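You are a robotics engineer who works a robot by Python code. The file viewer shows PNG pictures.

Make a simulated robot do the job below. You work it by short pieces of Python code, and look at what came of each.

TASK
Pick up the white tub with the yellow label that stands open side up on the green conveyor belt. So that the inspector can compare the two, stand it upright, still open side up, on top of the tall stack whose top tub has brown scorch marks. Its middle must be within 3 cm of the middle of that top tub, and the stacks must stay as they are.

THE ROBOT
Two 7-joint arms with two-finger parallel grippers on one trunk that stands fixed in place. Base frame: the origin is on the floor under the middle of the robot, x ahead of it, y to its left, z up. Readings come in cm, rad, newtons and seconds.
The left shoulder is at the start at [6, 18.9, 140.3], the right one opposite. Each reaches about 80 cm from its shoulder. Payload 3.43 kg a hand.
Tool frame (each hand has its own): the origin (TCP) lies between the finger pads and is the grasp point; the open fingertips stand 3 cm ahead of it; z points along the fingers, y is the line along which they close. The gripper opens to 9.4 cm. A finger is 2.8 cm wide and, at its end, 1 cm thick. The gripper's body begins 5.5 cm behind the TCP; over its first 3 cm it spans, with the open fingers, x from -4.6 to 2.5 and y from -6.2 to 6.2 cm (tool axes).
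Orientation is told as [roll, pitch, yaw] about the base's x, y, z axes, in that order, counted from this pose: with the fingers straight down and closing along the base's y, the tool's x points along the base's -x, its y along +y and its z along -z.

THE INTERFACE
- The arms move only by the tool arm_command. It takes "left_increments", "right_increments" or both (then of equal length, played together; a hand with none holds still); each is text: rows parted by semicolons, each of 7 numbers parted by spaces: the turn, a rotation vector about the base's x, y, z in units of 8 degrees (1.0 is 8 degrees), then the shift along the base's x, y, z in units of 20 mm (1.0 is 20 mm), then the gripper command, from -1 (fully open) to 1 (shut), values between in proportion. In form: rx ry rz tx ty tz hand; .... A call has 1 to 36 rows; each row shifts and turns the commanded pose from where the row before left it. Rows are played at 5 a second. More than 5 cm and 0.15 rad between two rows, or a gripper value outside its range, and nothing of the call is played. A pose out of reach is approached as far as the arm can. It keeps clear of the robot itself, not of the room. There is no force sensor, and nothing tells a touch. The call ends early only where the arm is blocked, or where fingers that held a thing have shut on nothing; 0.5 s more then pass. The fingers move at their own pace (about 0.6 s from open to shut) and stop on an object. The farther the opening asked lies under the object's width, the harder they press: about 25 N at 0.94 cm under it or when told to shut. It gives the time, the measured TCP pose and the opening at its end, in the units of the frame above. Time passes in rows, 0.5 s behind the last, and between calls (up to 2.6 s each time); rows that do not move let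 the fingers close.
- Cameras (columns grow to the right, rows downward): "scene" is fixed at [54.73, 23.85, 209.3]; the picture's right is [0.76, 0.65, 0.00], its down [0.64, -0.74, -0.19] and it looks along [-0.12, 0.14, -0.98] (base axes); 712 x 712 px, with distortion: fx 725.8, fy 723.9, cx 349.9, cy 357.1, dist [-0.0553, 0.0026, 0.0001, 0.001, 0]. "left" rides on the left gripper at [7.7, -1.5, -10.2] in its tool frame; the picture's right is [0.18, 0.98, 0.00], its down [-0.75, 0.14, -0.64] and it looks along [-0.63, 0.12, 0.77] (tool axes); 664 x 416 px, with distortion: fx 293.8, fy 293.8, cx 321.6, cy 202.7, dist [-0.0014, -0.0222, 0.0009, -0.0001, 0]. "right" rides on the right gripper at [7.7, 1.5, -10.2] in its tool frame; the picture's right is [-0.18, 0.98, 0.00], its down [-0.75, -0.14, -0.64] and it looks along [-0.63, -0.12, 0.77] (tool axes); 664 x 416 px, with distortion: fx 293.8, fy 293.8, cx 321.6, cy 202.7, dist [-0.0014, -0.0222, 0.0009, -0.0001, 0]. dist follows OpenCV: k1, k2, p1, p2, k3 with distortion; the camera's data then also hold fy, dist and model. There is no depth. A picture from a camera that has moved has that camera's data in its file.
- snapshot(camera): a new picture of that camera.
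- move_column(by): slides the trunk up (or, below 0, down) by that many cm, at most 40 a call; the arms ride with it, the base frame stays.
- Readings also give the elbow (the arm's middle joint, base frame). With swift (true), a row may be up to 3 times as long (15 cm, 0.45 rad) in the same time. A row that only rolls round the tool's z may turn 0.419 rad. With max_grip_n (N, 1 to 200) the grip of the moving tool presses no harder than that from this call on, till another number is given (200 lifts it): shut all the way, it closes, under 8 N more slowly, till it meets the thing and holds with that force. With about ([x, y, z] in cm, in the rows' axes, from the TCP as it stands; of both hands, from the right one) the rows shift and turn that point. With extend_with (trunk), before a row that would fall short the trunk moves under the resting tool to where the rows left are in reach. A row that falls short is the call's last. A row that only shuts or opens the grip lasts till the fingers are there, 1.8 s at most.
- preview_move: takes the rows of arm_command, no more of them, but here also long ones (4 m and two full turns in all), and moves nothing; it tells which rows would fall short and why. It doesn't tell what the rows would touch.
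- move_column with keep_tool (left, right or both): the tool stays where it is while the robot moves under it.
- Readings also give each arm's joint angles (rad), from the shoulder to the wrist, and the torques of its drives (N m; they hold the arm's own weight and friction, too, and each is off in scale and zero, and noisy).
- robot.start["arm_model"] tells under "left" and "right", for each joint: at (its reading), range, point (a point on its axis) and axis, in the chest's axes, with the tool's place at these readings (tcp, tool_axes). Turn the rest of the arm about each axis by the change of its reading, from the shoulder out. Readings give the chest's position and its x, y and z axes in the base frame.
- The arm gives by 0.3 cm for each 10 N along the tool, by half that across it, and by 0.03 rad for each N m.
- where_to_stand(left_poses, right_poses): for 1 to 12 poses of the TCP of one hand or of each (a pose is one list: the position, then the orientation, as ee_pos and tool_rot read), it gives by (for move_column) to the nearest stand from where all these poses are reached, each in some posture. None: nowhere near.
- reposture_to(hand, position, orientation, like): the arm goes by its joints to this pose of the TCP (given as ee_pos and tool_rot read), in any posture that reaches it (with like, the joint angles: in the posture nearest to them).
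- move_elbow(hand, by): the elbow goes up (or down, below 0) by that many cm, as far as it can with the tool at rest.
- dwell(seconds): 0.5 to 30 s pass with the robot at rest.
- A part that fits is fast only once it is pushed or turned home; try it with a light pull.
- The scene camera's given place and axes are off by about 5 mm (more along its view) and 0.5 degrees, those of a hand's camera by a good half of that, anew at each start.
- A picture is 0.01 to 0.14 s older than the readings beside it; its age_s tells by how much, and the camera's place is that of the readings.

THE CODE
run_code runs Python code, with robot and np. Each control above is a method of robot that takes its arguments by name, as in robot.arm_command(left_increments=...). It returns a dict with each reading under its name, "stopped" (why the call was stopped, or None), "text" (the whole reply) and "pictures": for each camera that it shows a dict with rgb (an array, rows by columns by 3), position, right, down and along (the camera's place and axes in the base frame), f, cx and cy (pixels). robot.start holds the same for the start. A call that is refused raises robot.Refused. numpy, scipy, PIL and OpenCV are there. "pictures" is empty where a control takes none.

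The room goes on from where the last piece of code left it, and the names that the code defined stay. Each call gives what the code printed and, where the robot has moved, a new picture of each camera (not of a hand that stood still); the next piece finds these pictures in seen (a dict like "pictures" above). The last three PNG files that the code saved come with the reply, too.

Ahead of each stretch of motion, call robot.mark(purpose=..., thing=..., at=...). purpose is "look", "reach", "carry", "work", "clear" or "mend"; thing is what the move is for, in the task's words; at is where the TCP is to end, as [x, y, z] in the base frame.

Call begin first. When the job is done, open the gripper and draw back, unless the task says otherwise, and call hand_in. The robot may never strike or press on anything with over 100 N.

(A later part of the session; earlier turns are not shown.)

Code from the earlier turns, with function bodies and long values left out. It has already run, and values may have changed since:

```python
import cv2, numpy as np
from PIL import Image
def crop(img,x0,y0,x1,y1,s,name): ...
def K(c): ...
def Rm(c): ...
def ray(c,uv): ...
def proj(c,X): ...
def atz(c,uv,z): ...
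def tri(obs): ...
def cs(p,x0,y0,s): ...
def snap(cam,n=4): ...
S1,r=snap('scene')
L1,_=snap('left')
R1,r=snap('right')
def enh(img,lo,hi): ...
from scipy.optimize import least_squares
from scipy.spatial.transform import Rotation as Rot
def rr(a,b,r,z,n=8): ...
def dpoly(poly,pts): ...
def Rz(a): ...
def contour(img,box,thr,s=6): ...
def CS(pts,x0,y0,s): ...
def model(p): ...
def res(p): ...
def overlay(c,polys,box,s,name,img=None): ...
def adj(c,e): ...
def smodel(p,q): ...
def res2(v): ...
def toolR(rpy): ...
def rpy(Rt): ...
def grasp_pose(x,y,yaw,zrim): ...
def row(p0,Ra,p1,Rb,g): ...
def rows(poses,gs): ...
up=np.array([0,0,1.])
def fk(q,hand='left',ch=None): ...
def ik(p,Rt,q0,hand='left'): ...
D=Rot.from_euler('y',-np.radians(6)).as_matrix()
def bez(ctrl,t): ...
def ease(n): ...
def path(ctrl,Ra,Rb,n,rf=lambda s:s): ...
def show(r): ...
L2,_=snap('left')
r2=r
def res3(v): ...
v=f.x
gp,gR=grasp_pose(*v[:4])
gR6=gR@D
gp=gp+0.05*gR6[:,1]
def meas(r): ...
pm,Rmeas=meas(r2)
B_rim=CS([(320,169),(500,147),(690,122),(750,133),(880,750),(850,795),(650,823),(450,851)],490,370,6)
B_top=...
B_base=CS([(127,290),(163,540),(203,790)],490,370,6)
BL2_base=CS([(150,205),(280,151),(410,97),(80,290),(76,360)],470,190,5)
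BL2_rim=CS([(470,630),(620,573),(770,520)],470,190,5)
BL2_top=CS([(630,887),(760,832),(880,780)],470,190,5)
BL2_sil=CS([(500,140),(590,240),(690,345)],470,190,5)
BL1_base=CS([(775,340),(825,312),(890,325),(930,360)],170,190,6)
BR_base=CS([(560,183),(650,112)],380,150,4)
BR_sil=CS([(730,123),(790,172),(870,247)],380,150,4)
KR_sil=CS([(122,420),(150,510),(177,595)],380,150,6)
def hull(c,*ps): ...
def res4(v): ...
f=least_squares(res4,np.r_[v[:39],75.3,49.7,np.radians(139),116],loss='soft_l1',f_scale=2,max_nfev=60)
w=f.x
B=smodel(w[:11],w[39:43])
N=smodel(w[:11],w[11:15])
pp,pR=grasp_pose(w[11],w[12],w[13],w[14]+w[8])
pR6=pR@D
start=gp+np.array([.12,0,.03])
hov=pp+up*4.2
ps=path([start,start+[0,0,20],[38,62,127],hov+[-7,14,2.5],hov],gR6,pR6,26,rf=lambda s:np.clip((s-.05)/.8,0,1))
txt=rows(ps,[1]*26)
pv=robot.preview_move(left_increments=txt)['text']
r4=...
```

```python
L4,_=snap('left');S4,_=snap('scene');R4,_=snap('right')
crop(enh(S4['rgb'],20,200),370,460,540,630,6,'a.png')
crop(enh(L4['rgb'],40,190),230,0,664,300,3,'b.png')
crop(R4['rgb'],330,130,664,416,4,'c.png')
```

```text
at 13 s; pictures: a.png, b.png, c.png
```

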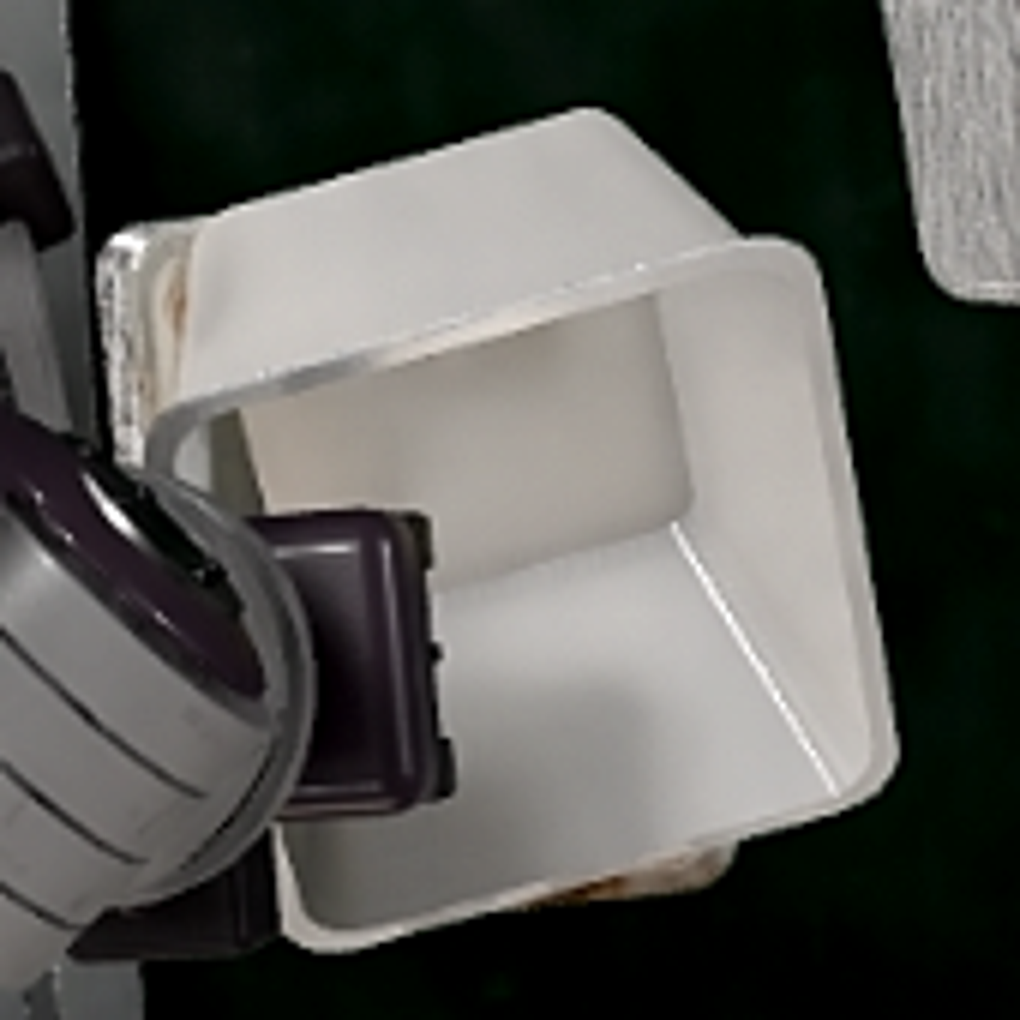

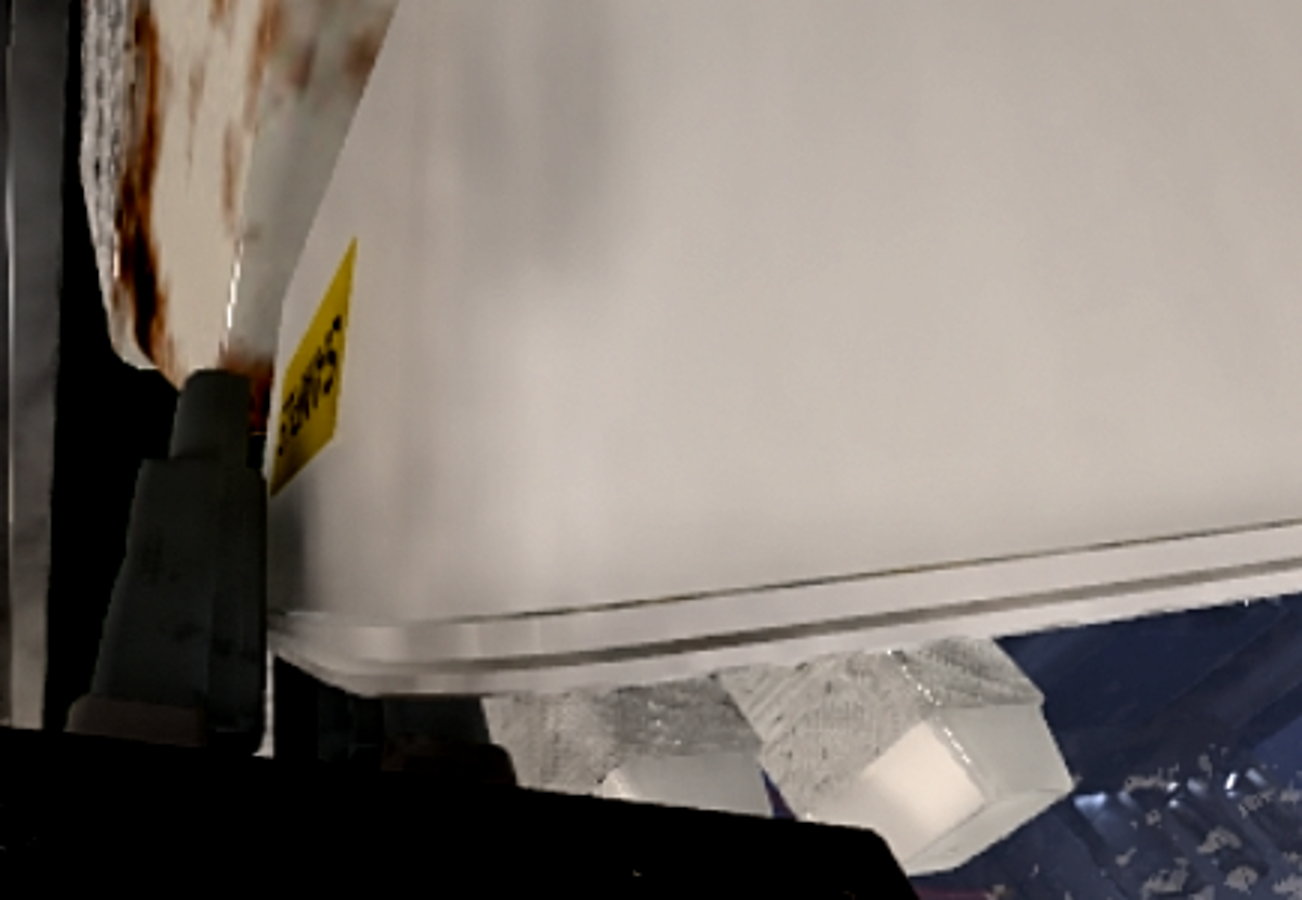

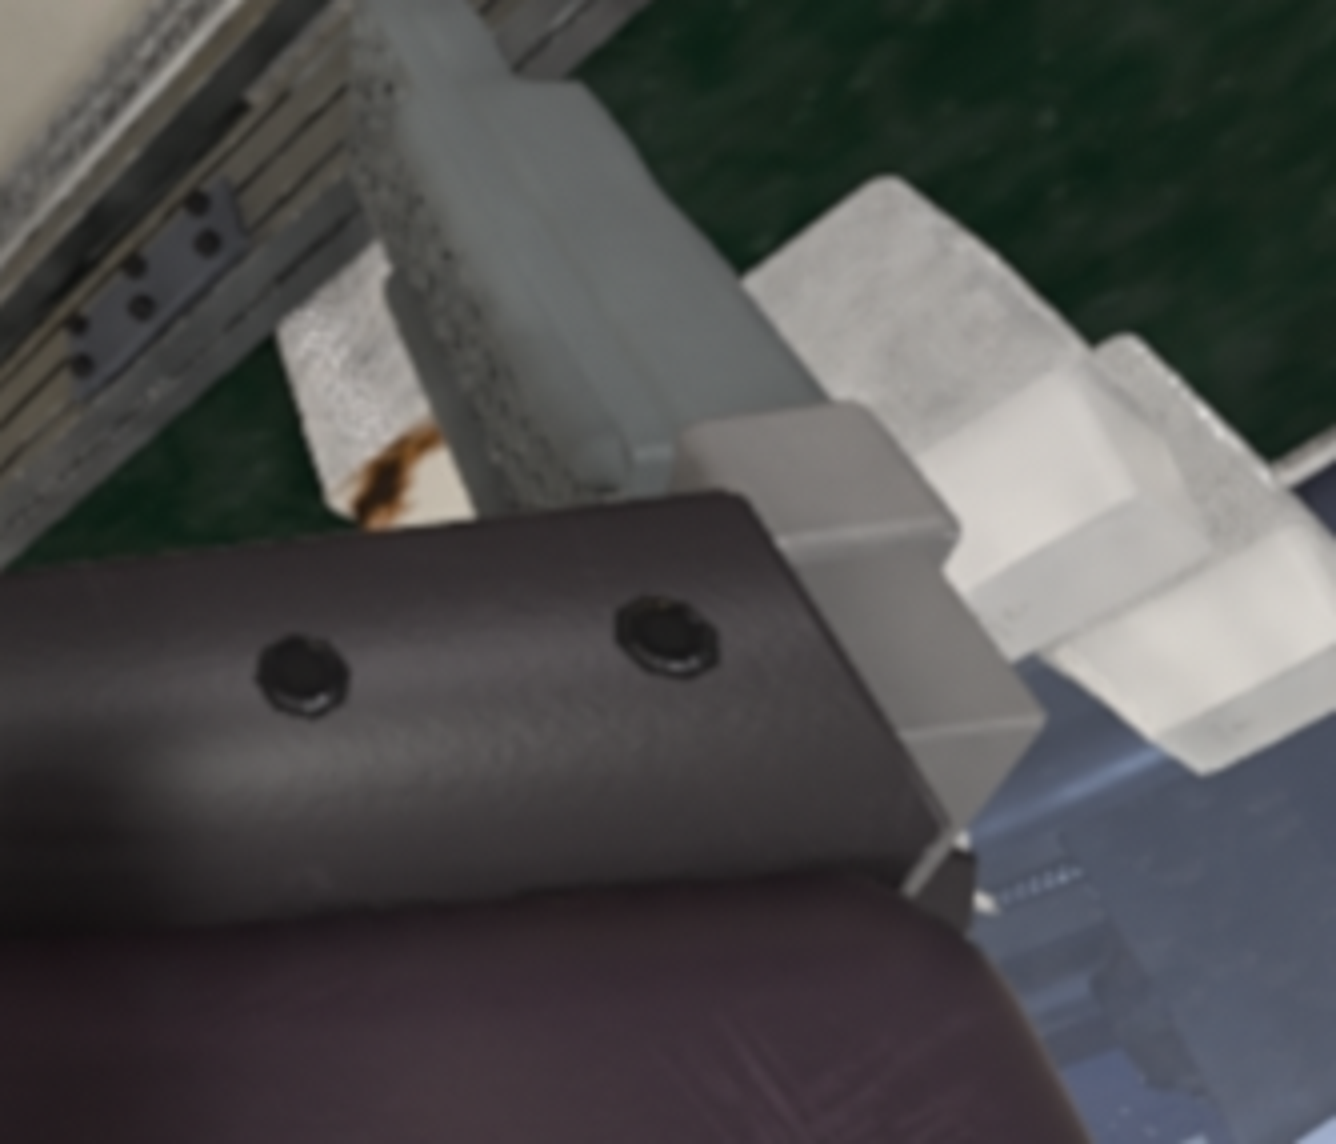

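```python
def tubM(pose):
    a,b,r_,fl,h,c,d=w[4:11];Rt=Rot.from_rotvec(pose[3:6]).as_matrix()
    T=lambda q:q@Rt.T+pose[:3]
    return dict(rim=T(rr(a,b,r_,0)),inn=T(rr(a-fl,b-fl,r_-fl,0)),bot=T(rr(c,d,.7,-h+.2)),outb=T(rr(c+.15,d+.15,.8,-h)))
T_rim=CS([(790,238),(822,280),(860,510),(898,740),(870,793),(750,836),(480,917),(340,952),(283,925),(275,850),(150,440),(200,400)],370,460,6)
T_in=CS([(260,402),(450,350),(640,298),(178,455),(292,850),(340,929),(500,888)],370,460,6)
T_outb=CS([(250,202),(400,158),(560,112),(595,108)],370,460,6)
T_bot=CS([(660,320),(690,480),(640,530),(470,585),(243,425),(263,500)],370,460,6)
TL_rim=CS([(420,697),(700,673),(1000,637),(1280,595)],230,0,3)
TL_outb=CS([(395,10),(340,150),(290,280)],230,0,3)
s4,l4=adj(S4,w[15:21]),adj(L4,w[21:27])
def rs(p,ul=1):
    M=tubM(p)
    return np.r_[dpoly(proj(s4,M['rim']),T_rim),dpoly(proj(s4,M['inn']),T_in),dpoly(proj(s4,M['outb']),T_outb),dpoly(proj(s4,M['bot']),T_bot),
       ul*.1*dpoly(proj(l4,M['rim']),TL_rim),ul*.3*dpoly(proj(l4,M['outb']),TL_outb)]
pm,Rmeas=meas(r4)
Rw=Rot.from_rotvec(Rmeas[:,1]*np.radians(45)).as_matrix()
Rt=Rw@Rz(w[13]);print(Rt)
c0=pm+Rw@(np.array([w[11],w[12],w[14]+w[8]])-pp)
for ul in [0,1]:
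    f=least_squares(rs,np.r_[c0,Rot.from_matrix(Rt).as_rotvec()],args=(ul,),loss='soft_l1');t4=f.x
    Rt4=Rot.from_rotvec(t4[3:]).as_matrix();M=tubM(t4)
    print(t4[:3],np.sqrt((f.fun**2).mean()));print(Rt4)
    print('rel turn (tool axes, deg)',np.degrees(Rmeas.T@Rot.from_matrix(Rt4@Rz(w[13]).T).as_rotvec()),'TCP in tub',Rt4.T@(pm-t4[:3]),'lowest',M['outb'][M['outb'][:,2].argmin()])
N=smodel(w[:11],w[11:15])
overlay(s4,list(M.values())+[N['rim'],N['base']],(370,460,540,630),6,'a.png')
overlay(l4,list(N.values())+[M['outb'],M['rim']],(230,0,664,300),3,'b.png')
```

```text
[[-0.63 -0.55  0.55]
 [ 0.36 -0.83 -0.42]
 [ 0.69 -0.07  0.72]]
[ 69.2   26.68 125.88] 0.5979297019771761
[[-0.64 -0.54  0.55]
 [ 0.37 -0.84 -0.4 ]
 [ 0.68 -0.05  0.73]]
rel turn (tool axes, deg) [ 1.23 44.21 -0.96] TCP in tub [-0.43  5.92 -1.31] lowest [ 67.64  24.03 116.92]
[ 69.26  26.7  125.42] 0.6412343506323003
[[-0.64 -0.54  0.55]
 [ 0.37 -0.84 -0.39]
 [ 0.67 -0.05  0.74]]
rel turn (tool axes, deg) [ 1.29 43.91 -1.03] TCP in tub [-0.09  5.95 -1.01] lowest [ 67.73  24.02 116.47]
at 13 s; pictures: a.png, b.png
```

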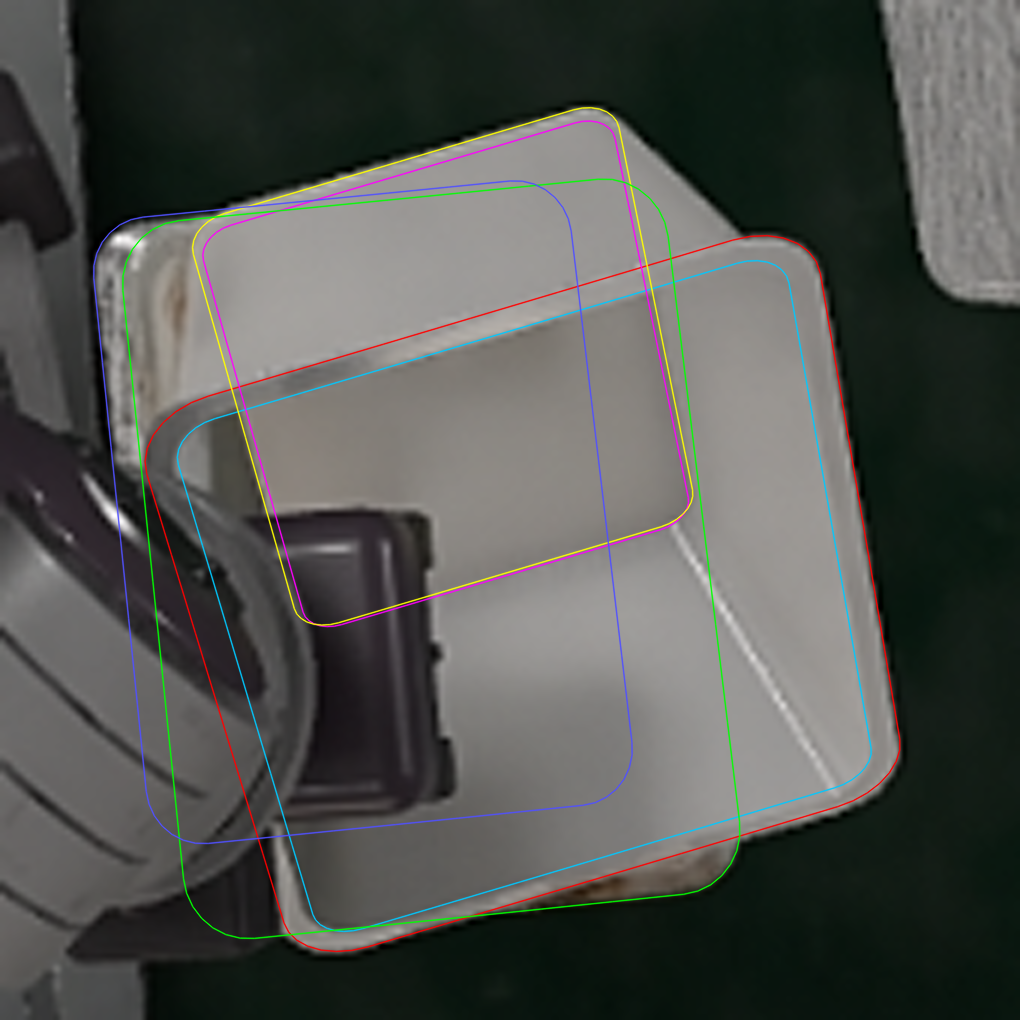

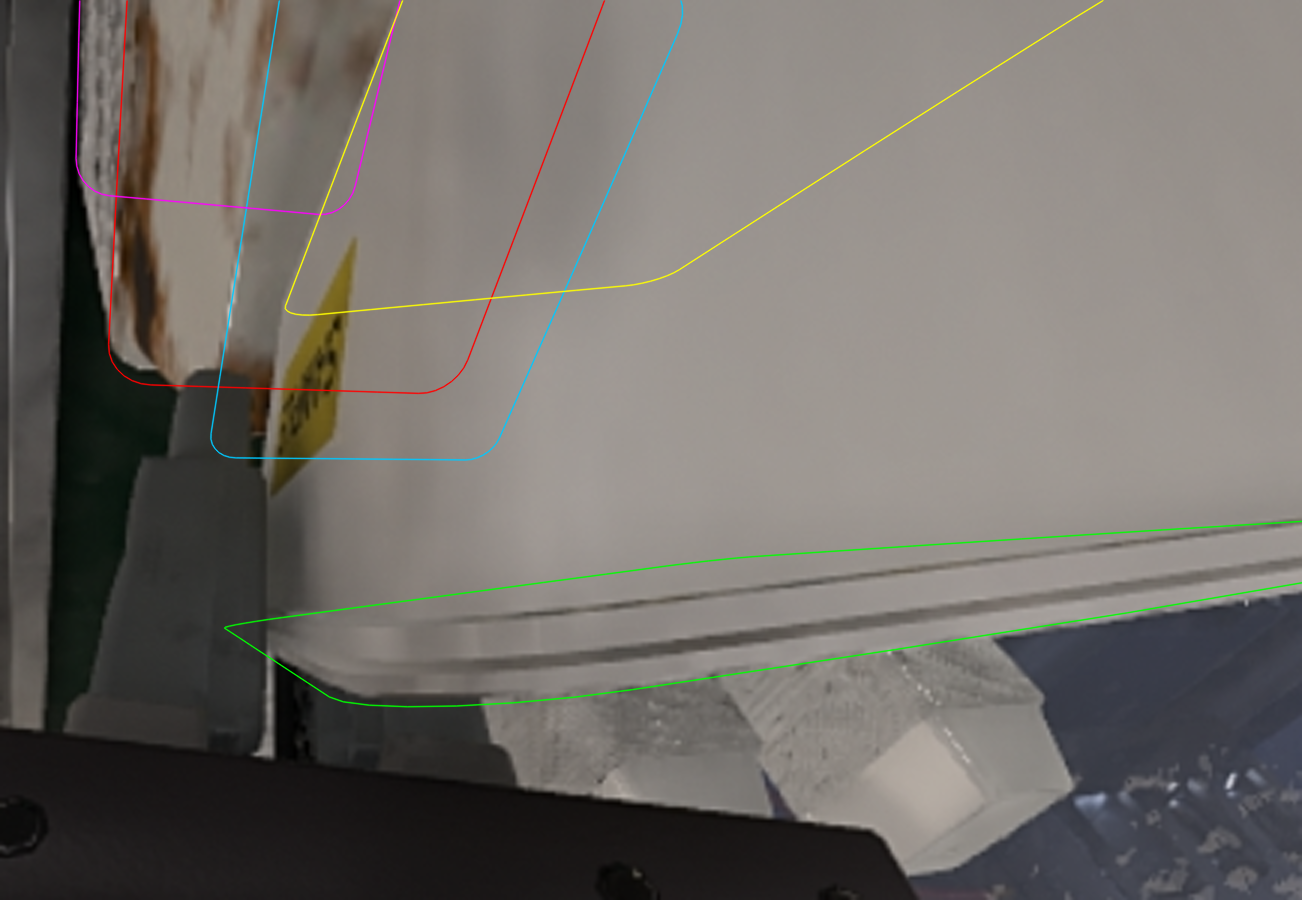

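```python
L5,rr5=snap('left');print(rr5.keys())
def lab(img):
    i=img.astype(int);m=(i[...,0]-i[...,2]>45)&(i[...,1]-i[...,2]>45);m[:,:320]=0;m[200:]=0
    ys,xs=np.nonzero(m);return len(xs),xs.mean(),ys.mean(),ys.min()
def edge(img,x):
    g=img[150:260,x-2:x+3].astype(float).mean((1,2));return 150+np.diff(g).argmin()
for n,im in [('end of move',r4['pictures']['left']['rgb']),('seen',seen['left']['rgb']),('L4',L4['rgb']),('L5',L5['rgb'])]: print(n,lab(im),edge(im,620))
Rtar=Rz(w[13]);dR=Rtar@Rt4.T
Rn=dR@Rmeas;off=dR@(pm-t4[:3]);pn=np.array([w[11],w[12],w[14]+w[8]])+off
print(pn,rpy(Rn),Rn)
for extra in [0,15]:
    Rx=Rn@Rot.from_euler('y',-np.radians(extra)).as_matrix()
    ps=[(pm,Rmeas),(pn+up*4.5,Rx),(pn,Rx),(pn-8*Rx[:,2]+up*2,Rx)]
    print(robot.preview_move(left_increments=rows(ps,[1]*3))['text'])
Mt=(tubM(t4)['rim']-pm)@Rmeas
print(Mt[Mt[:,2]<-4])
Image.fromarray(np.vstack([r4['pictures']['left']['rgb'],L5['rgb']])).save('a.png')
```

```text
dict_keys(['stopped', 'text', 'taken', 'pictures'])
Traceback (most recent call last):
  File "code16", line 8, in <module>
    for n,im in [('end of move',r4['pictures']['left']['rgb']),('seen',seen['left']['rgb']),('L4',L4['rgb']),('L5',L5['rgb'])]: print(n,lab(im),edge(im,620))
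                                ~~~~~~~~~~~~~~^^^^^^^^
KeyError: 'left'
at 13 s; pictures: none, as the robot has not moved
```

```python
print(seen.keys(),r4['text'])
for n,im in [('L4',L4['rgb']),('L5',L5['rgb'])]+([('seen',seen['left']['rgb'])] if 'left' in seen else []): print(n,lab(im),edge(im,620))
Rtar=Rz(w[13]);dR=Rtar@Rt4.T
Rn=dR@Rmeas;off=dR@(pm-t4[:3]);pn=np.array([w[11],w[12],w[14]+w[8]])+off
print(pn,rpy(Rn),Rn)
for extra in [0,15]:
    Rx=Rn@Rot.from_euler('y',-np.radians(extra)).as_matrix()
    ps=[(pm,Rmeas),(pn+up*4.5,Rx),(pn,Rx),(pn-8*Rx[:,2]+up*2,Rx)]
    print(robot.preview_move(left_increments=rows(ps,[1]*3))['text'])
Mt=(tubM(t4)['rim']-pm)@Rmeas
print(Mt[Mt[:,2]<-4])
```

```text
dict_keys(['scene', 'right', 'left']) clock: 12.7
left_ee_pos: [65.56, 22.06, 124.34]
left_tool_rot: [0.241, -0.102, -0.782]
left_finger_gap: 0.95
left_joint angles: [0.019, 1.028, -0.009, 1.044, -0.133, 0.838, -0.712]
left_joint torques: [0.43, -20.55, -12.33, -4.99, -0.19, -0.32, 0.01]
left_elbow: [34.99, 19.57, 153.84]
right_ee_pos: [28.16, 5.55, 137.64]
right_tool_rot: [-0.002, 0.001, 0.002]
right_finger_gap: 9.4
right_joint angles: [-0.838, 0.206, -0.072, 2.058, -0.002, 0.949, 0.838]
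right_joint torques: [-0.24, -8.24, -6.67, -4.84, -0.06, 0.0, 0.01]
right_elbow: [11.88, -12.37, 171.24]
left joints allow a turn about the tool's z of: [2.269, -3.665]
trunk travel left (down, up): [-97.5, 1.5]
chest position: [0.21, 0.0, 140.31]
chest axes: [[1.0, 0.0, -0.0018], [0.0, 1.0, -0.0007], [0.0018, 0.0007, 1.0]]
L4 (523, np.float64(337.0172084130019), np.float64(118.51051625239006), np.int64(83)) 203
L5 (535, np.float64(336.9551401869159), np.float64(118.8803738317757), np.int64(83)) 203
seen (550, np.float64(336.9836363636364), np.float64(118.9309090909091), np.int64(82)) 203
[ 65.47  22.1  119.58] [ 0.4  -0.83 -1.07] [[-0.33  0.67  0.67]
 [ 0.59  0.7  -0.4 ]
 [-0.74  0.26 -0.62]]
every row is in reach
every row is in reach
[[ 4.7   1.27 -6.65]
 [ 4.61  0.96 -6.68]
 [ 4.48  0.67 -6.65]
 [ 4.31  0.4  -6.56]
 [ 4.12  0.18 -6.43]
 [ 3.91  0.02 -6.24]
 [ 3.69 -0.09 -6.03]
 [ 3.47 -0.12 -5.79]
 [ 2.06 -0.11 -4.11]
 [ 6.43 11.93 -4.18]
 [ 6.57 11.76 -4.42]
 [ 6.68 11.54 -4.63]
 [ 6.73 11.27 -4.81]
 [ 6.74 10.97 -4.95]
 [ 6.69 10.66 -5.03]
 [ 6.36  9.1  -5.3 ]
 [ 6.03  7.53 -5.57]
 [ 5.7   5.97 -5.84]
 [ 5.37  4.4  -6.11]
 [ 5.03  2.84 -6.38]
 [ 4.7   1.27 -6.65]]
at 13 s; pictures: scene
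```

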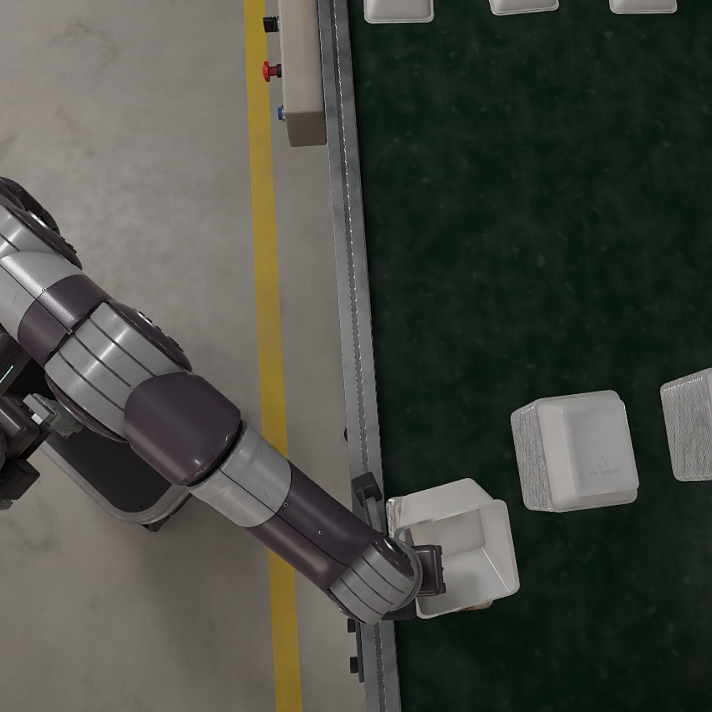

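```python
hov2=pn+up*4.2
ps=path([pm,hov2],Rmeas,Rn,11)
txt=rows(ps,[1]*11)
pv=robot.preview_move(left_increments=txt)['text'];print(pv,hov2,rpy(Rn))
if pv.startswith('every'):
    robot.mark(purpose='mend',thing='white tub with the yellow label',at=[float(x) for x in hov2])
    r5=r=robot.arm_command(left_increments=txt);show(r)
    L6,_=snap('left');S6,_=snap('scene')
    print(lab(L6['rgb']),edge(L6['rgb'],620))
    p5,R5=meas(r5);d5=R5@Rmeas.T
    t5=np.r_[p5+d5@(t4[:3]-pm),Rot.from_matrix(d5@Rt4).as_rotvec()]
    overlay(adj(S6,w[15:21]),list(tubM(t5).values())+[N['rim'],N['base']],(370,470,540,650),6,'a.png')
    overlay(adj(L6,w[21:27]),list(N.values())+[tubM(t5)['outb']],(130,0,564,300),3,'b.png')
```

```text
every row is in reach [ 65.47  22.1  123.78] [ 0.4  -0.83 -1.07]
stopped None
clock 16.0
left_ee_pos [65.46, 22.4, 123.62]
left_tool_rot [0.407, -0.83, -1.066]
left_finger_gap 0.95
left_joint angles [0.248, 0.771, 0.37, 1.309, 1.632, 0.588, -2.548]
left_joint torques [0.05, -18.05, -11.94, -4.89, 0.59, 0.61, -0.07]
chest position [0.17, 0.03, 140.29]
(316, np.float64(337.27848101265823), np.float64(112.02215189873418), np.int64(84)) 189
at 16 s; pictures: scene, left, a.png, b.png
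```

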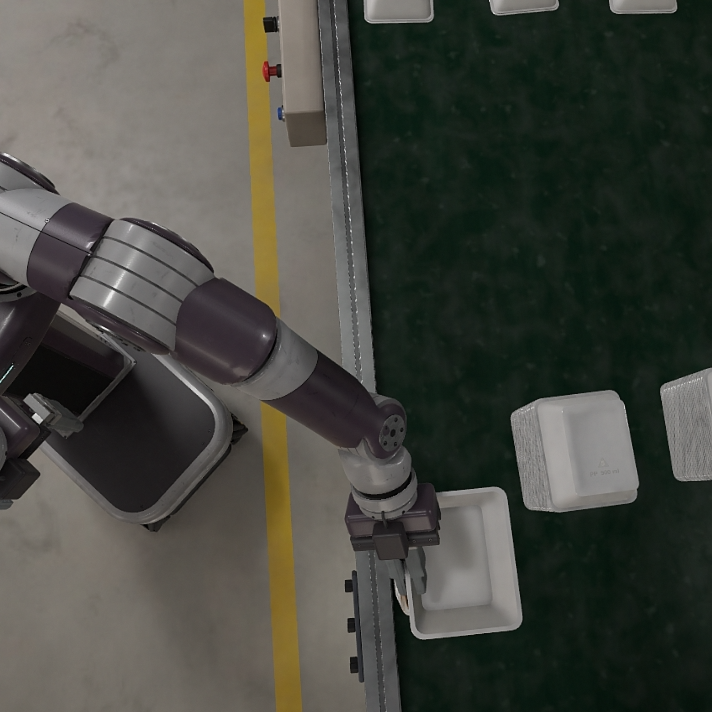

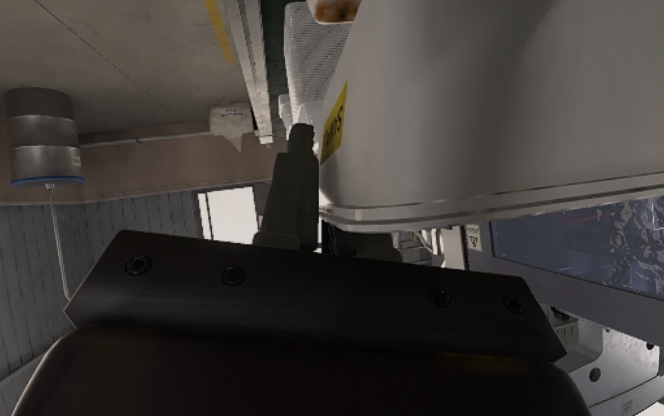

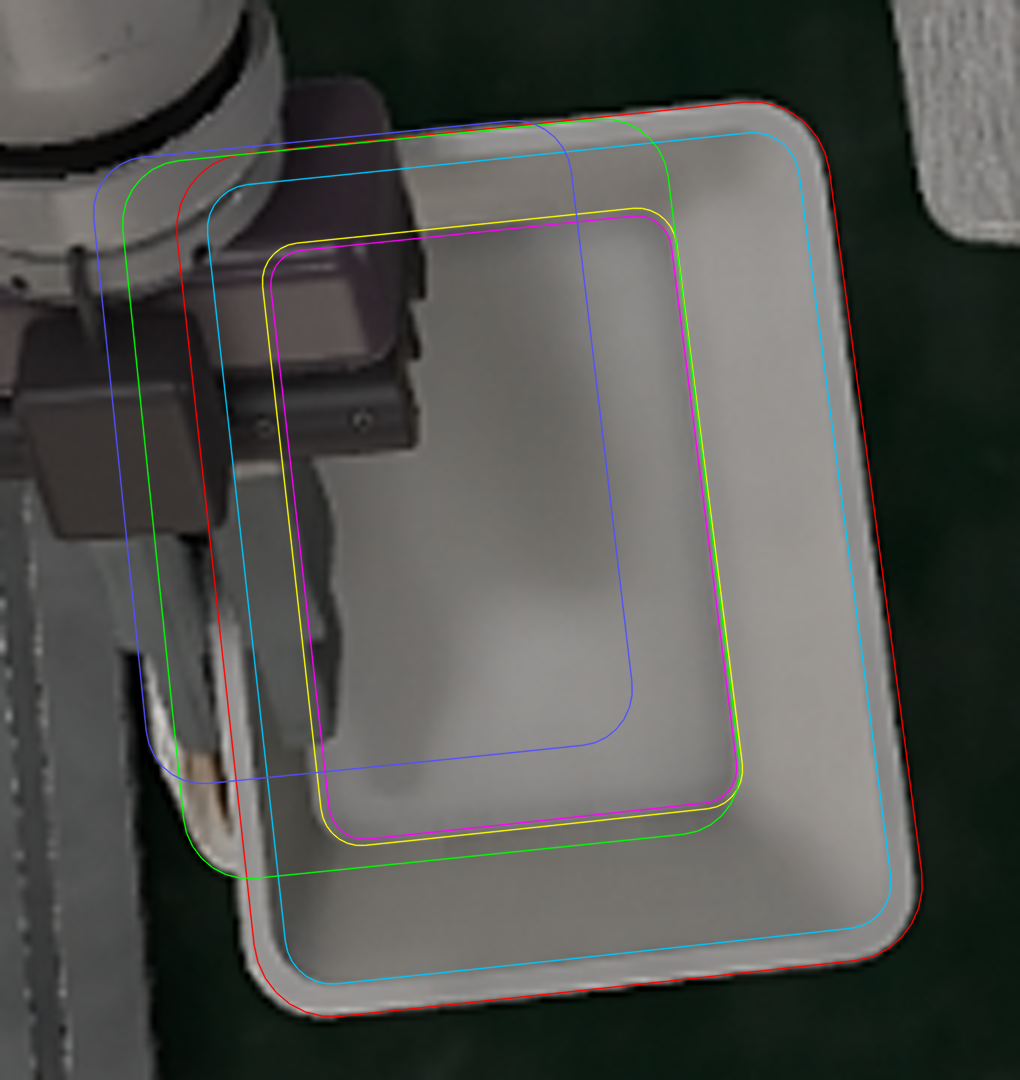

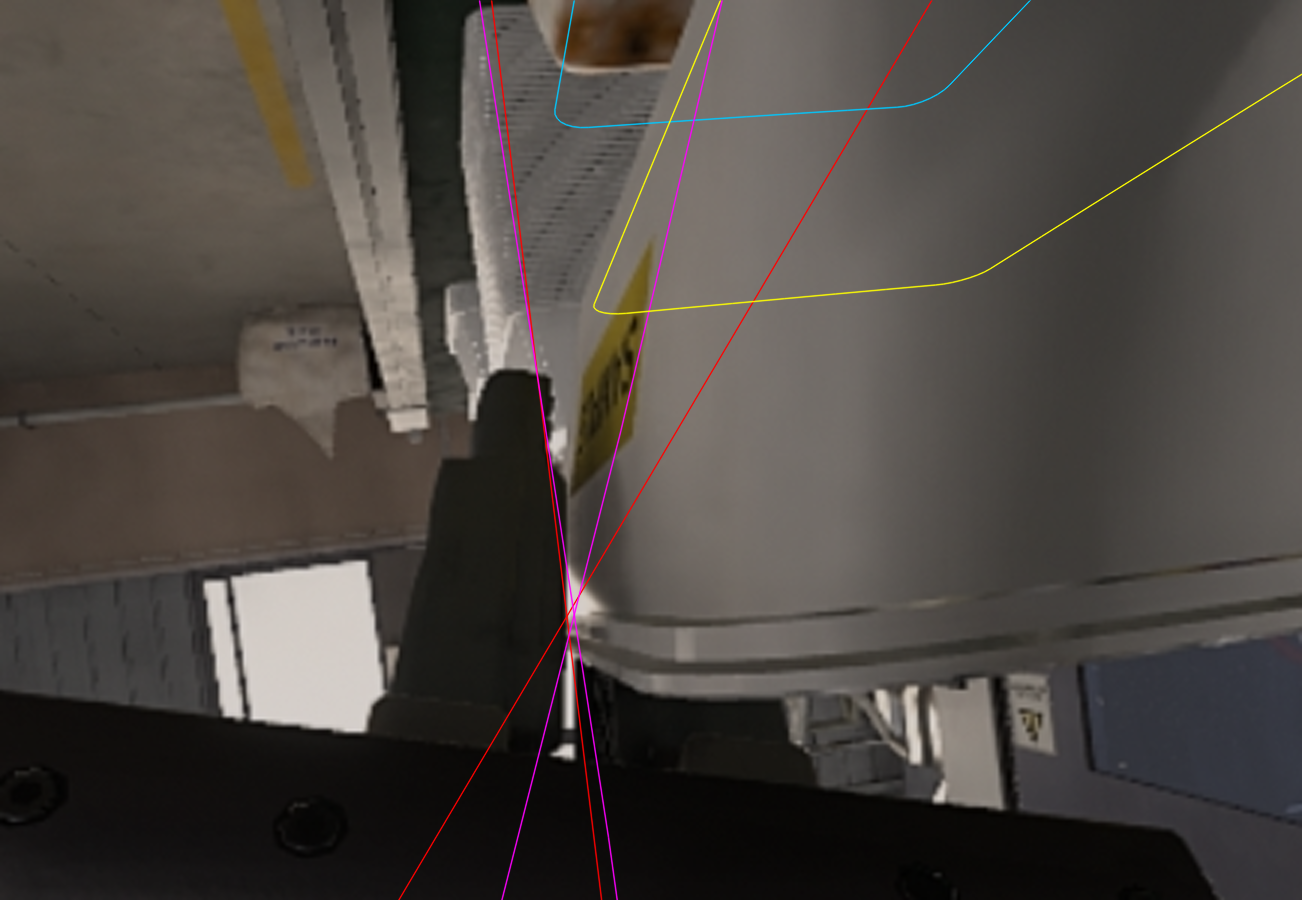

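```python
crop(enh(L6['rgb'],10,170),275,0,395,110,9,'a.png')
crop(enh(S6['rgb'],70,170),370,470,540,650,6,'b.png')
crop(enh(L4['rgb'],40,190),245,0,375,150,7,'c.png')
```

```text
at 16 s; pictures: a.png, b.png, c.png
```

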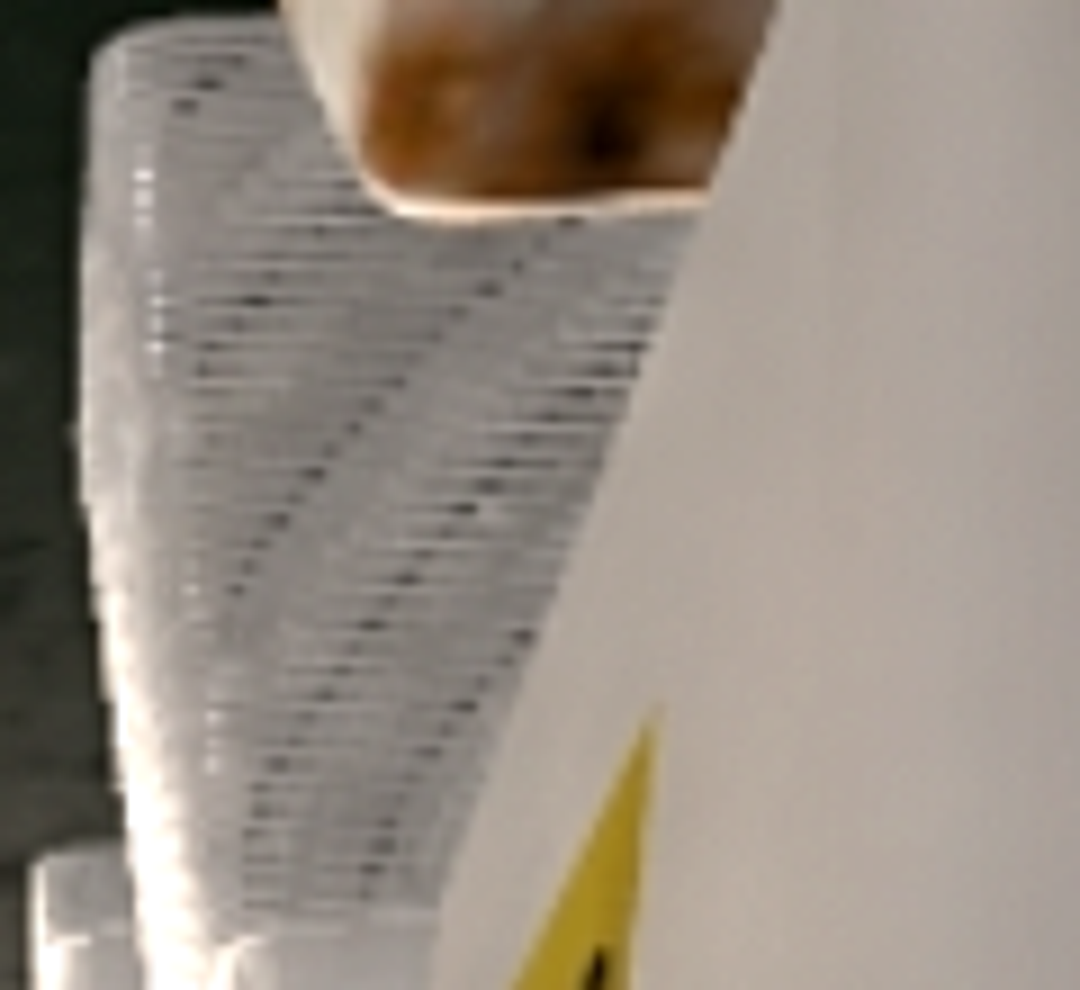

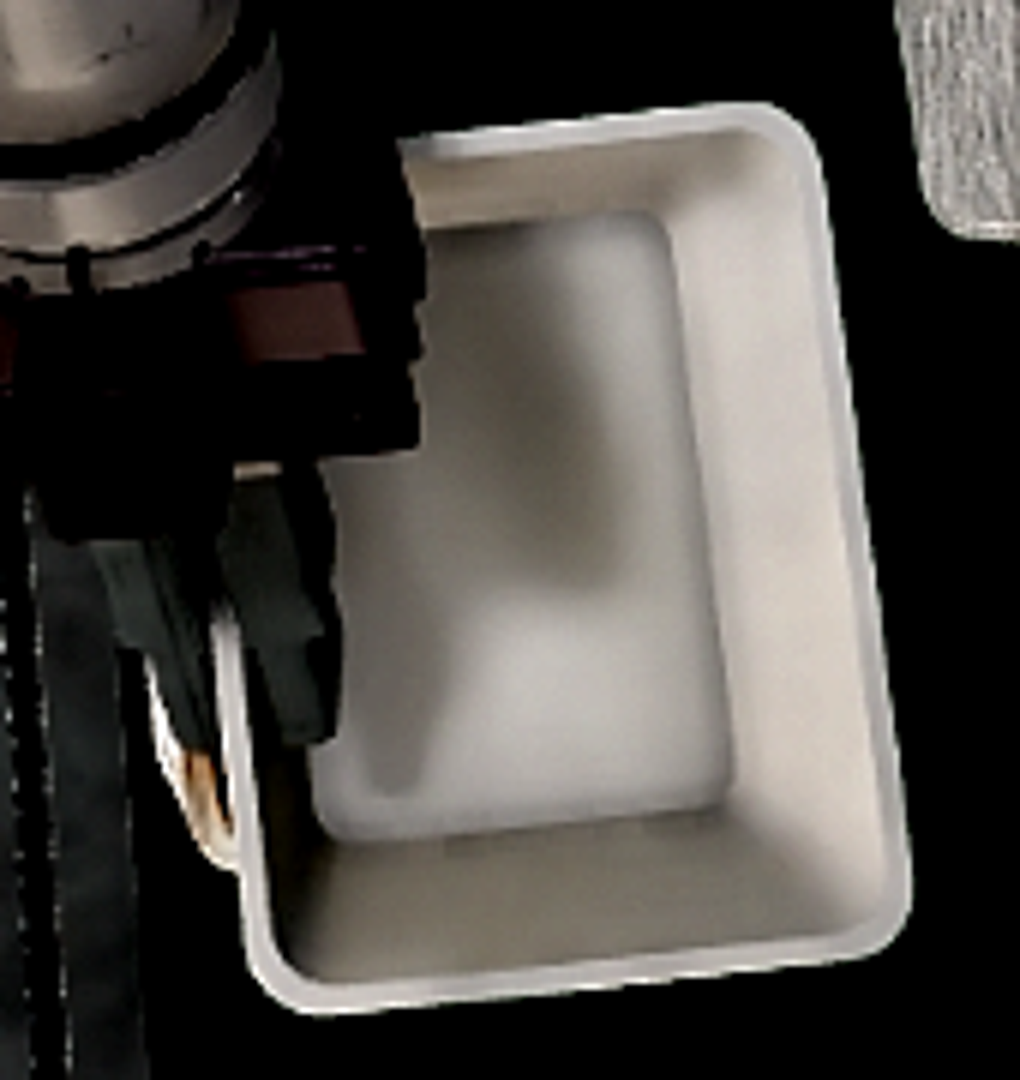

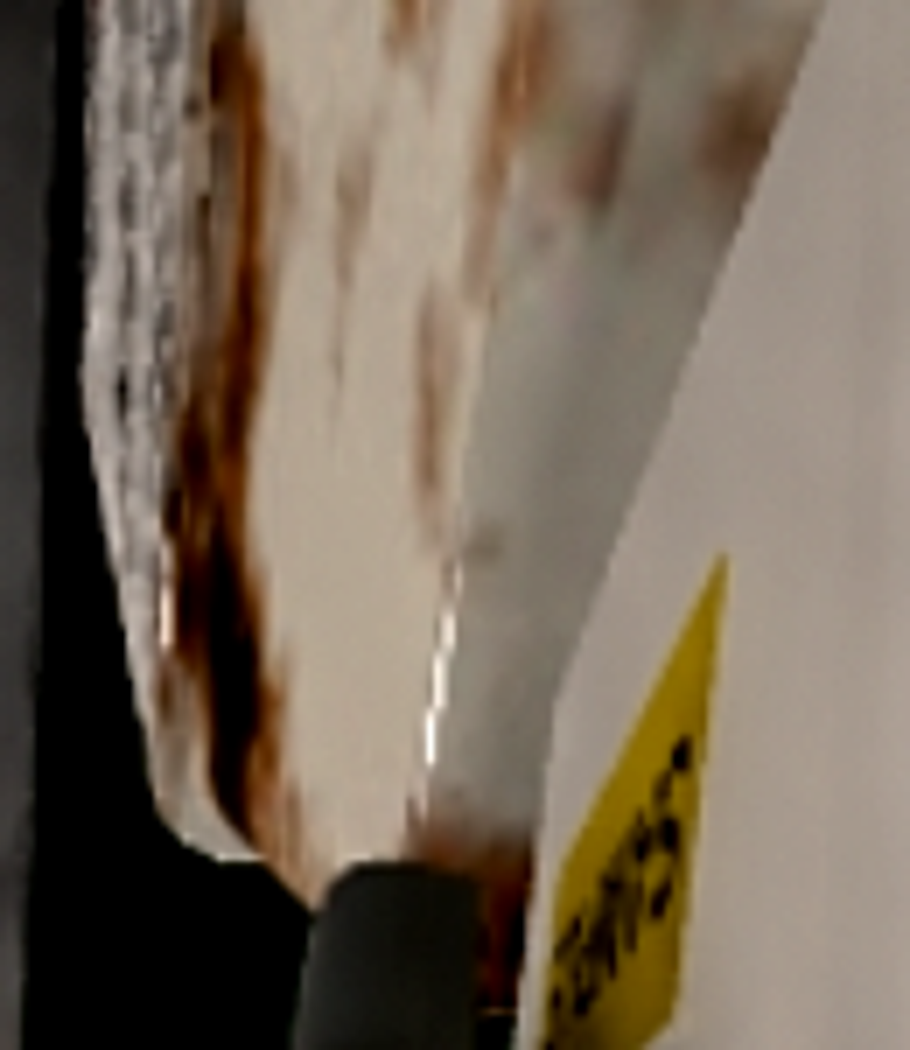

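```python
K6_top=CS([(450,226),(570,217),(690,210),(385,205),(358,150),(378,50)],275,0,9)
K4_top=CS([(478,380),(455,570),(430,750)],245,0,7)
K4_rim=CS([(255,862),(215,858),(165,820),(150,760)],245,0,7)
K4_base=CS([(85,60),(82,330)],245,0,7)
T6L_outb=CS([(780,10),(715,185),(635,390),(540,630)],275,0,9)
c6=contour(S6['rgb'],(370,470,540,650),80)[::25]
m=((c6[:,0]>470)&(c6[:,0]<930))|((c6[:,0]>240)&(c6[:,1]>900))
T6_rim=CS(c6[m],370,470,6);print(len(T6_rim))
T6_in=CS([(460,157),(600,142),(730,129),(255,760),(275,920),(340,983),(560,961),(800,935)],370,470,6)
T6_bot=CS([(450,229),(620,212),(675,260),(705,510),(733,760),(690,813),(520,830),(370,843),(313,790)],370,470,6)
c1=contour(S1['rgb'],(392,470,520,630),72)[::25];c1[:,0]+=132
m=(c1[:,0]>600)|((c1[:,0]>215)&(c1[:,1]>820));K_rim2=CS(c1[m],370,470,6);print(len(K_rim2))
def shift(c,p,Rr,e):
    dRr=Rot.from_rotvec(np.radians(e[3:6])).as_matrix();c2=dict(c)
    c2['position']=p+e[:3]+dRr@(c['position']-p)
    for k in ['right','down','along']: c2[k]=dRr@c[k]
    return c2,p+e[:3],dRr@Rr
def tubM2(u,p,Rr):
    a,b,r_,fl,h,c,d=u[4:11];Rt=Rr@Rot.from_rotvec(u[46:49]).as_matrix();t=p+Rr@u[43:46]
    T=lambda q:q@Rt.T+t
    return dict(rim=T(rr(a,b,r_,0)),inn=T(rr(a-fl,b-fl,r_-fl,0)),bot=T(rr(c,d,.7,-h+.2)),outb=T(rr(c+.15,d+.15,.8,-h))),t,Rt
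def parts(u):
    s=adj(S1,u[15:21]);com=np.r_[u[61:64],0,0,0]
    l4,p4_,R4_=shift(adj(L4,u[21:27]),pm,Rmeas,u[49:55]+com);l6,p6_,R6_=shift(adj(L6,u[21:27]),p5,R5,u[55:61]+com)
    return s,l4,l6,tubM2(u,p4_,R4_),tubM2(u,p6_,R6_),smodel(u[:11],u[11:15])
def res5(u):
    s,l4,l6,(M4,_,_),(M6,_,_),N=parts(u)
    d=lambda c,q,pts:dpoly(proj(c,q),pts)
    return np.r_[res4(u[:43]),np.r_[d(s,M4['rim'],T_rim),d(s,M4['inn'],T_in),d(s,M4['outb'],T_outb),d(s,M4['bot'],T_bot),d(s,M6['rim'],T6_rim),d(s,M6['inn'],T6_in),d(s,M6['bot'],T6_bot),d(s,N['rim'],K_rim2)]/.4,
       d(l4,M4['rim'],TL_rim)/3,d(l4,M4['outb'],TL_outb)/1.5,d(l6,M6['outb'],T6L_outb)/1.5,d(l6,N['top'],K6_top)/1.,d(l4,N['top'],K4_top)/1.5,d(l4,N['rim'],K4_rim)/1.,d(l4,N['base'],K4_base)/1.5,
       u[49:61]/.17,u[61:64]/.3]
u0=np.r_[w,Rmeas.T@(t4[:3]-pm),Rot.from_matrix(Rmeas.T@Rt4).as_rotvec(),np.zeros(15)]
import time;t0=time.time()
f=least_squares(res5,u0,loss='soft_l1',f_scale=3,max_nfev=18);u=f.x;print(time.time()-t0,u,np.sqrt((f.fun**2).mean()))
s,l4,l6,_,(M6,t6,Rt6),N=parts(u)
print('tub',t6,Rt6,'bottom centre',t6-Rt6[:,2]*u[8],'z range',M6['outb'][:,2].min(),M6['outb'][:,2].max(),'stack',u[11:15])
overlay(l6,[N['top'],M6['outb']],(275,0,395,110),9,'a.png')
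overlay(l4,list(N.values()),(245,0,375,150),7,'b.png')
g=lambda c:c['rgb'].mean(2).astype(np.uint8)
crop(np.dstack([g(S1),g(S4),g(S4)]),370,370,712,640,4,'c.png')
```

```text
80
48
7.257211923599243 [ 32.37  68.19   1.82  99.51   8.02   6.27   1.37   0.56   6.4    5.92
   4.18  69.54  26.49   2.39 113.63   0.23  -0.63  -0.1    0.44  -0.02
   0.39   0.12  -0.11   0.26   0.64   0.02  -0.08   0.19  -0.01   0.1
  -0.04  -0.07  -0.07   0.02  -0.     0.03   0.06   0.01  -0.02  75.75
  50.36   2.41 114.05   0.9    5.85   0.01  -2.63   0.17   1.22   0.08
   0.04  -0.1    0.06   0.23  -0.03  -0.01  -0.11   0.14  -0.11  -0.2
   0.01   0.23  -0.22   0.1 ] 2.0648948993232112
tub [ 69.27  26.69 124.76] [[-0.73 -0.68 -0.01]
 [ 0.68 -0.73  0.  ]
 [-0.01 -0.01  1.  ]] bottom centre [ 69.33  26.69 118.36] z range 118.2833884433528 118.43403116563547 stack [ 69.54  26.49   2.39 113.63]
at 16 s; pictures: a.png, b.png, c.png
```

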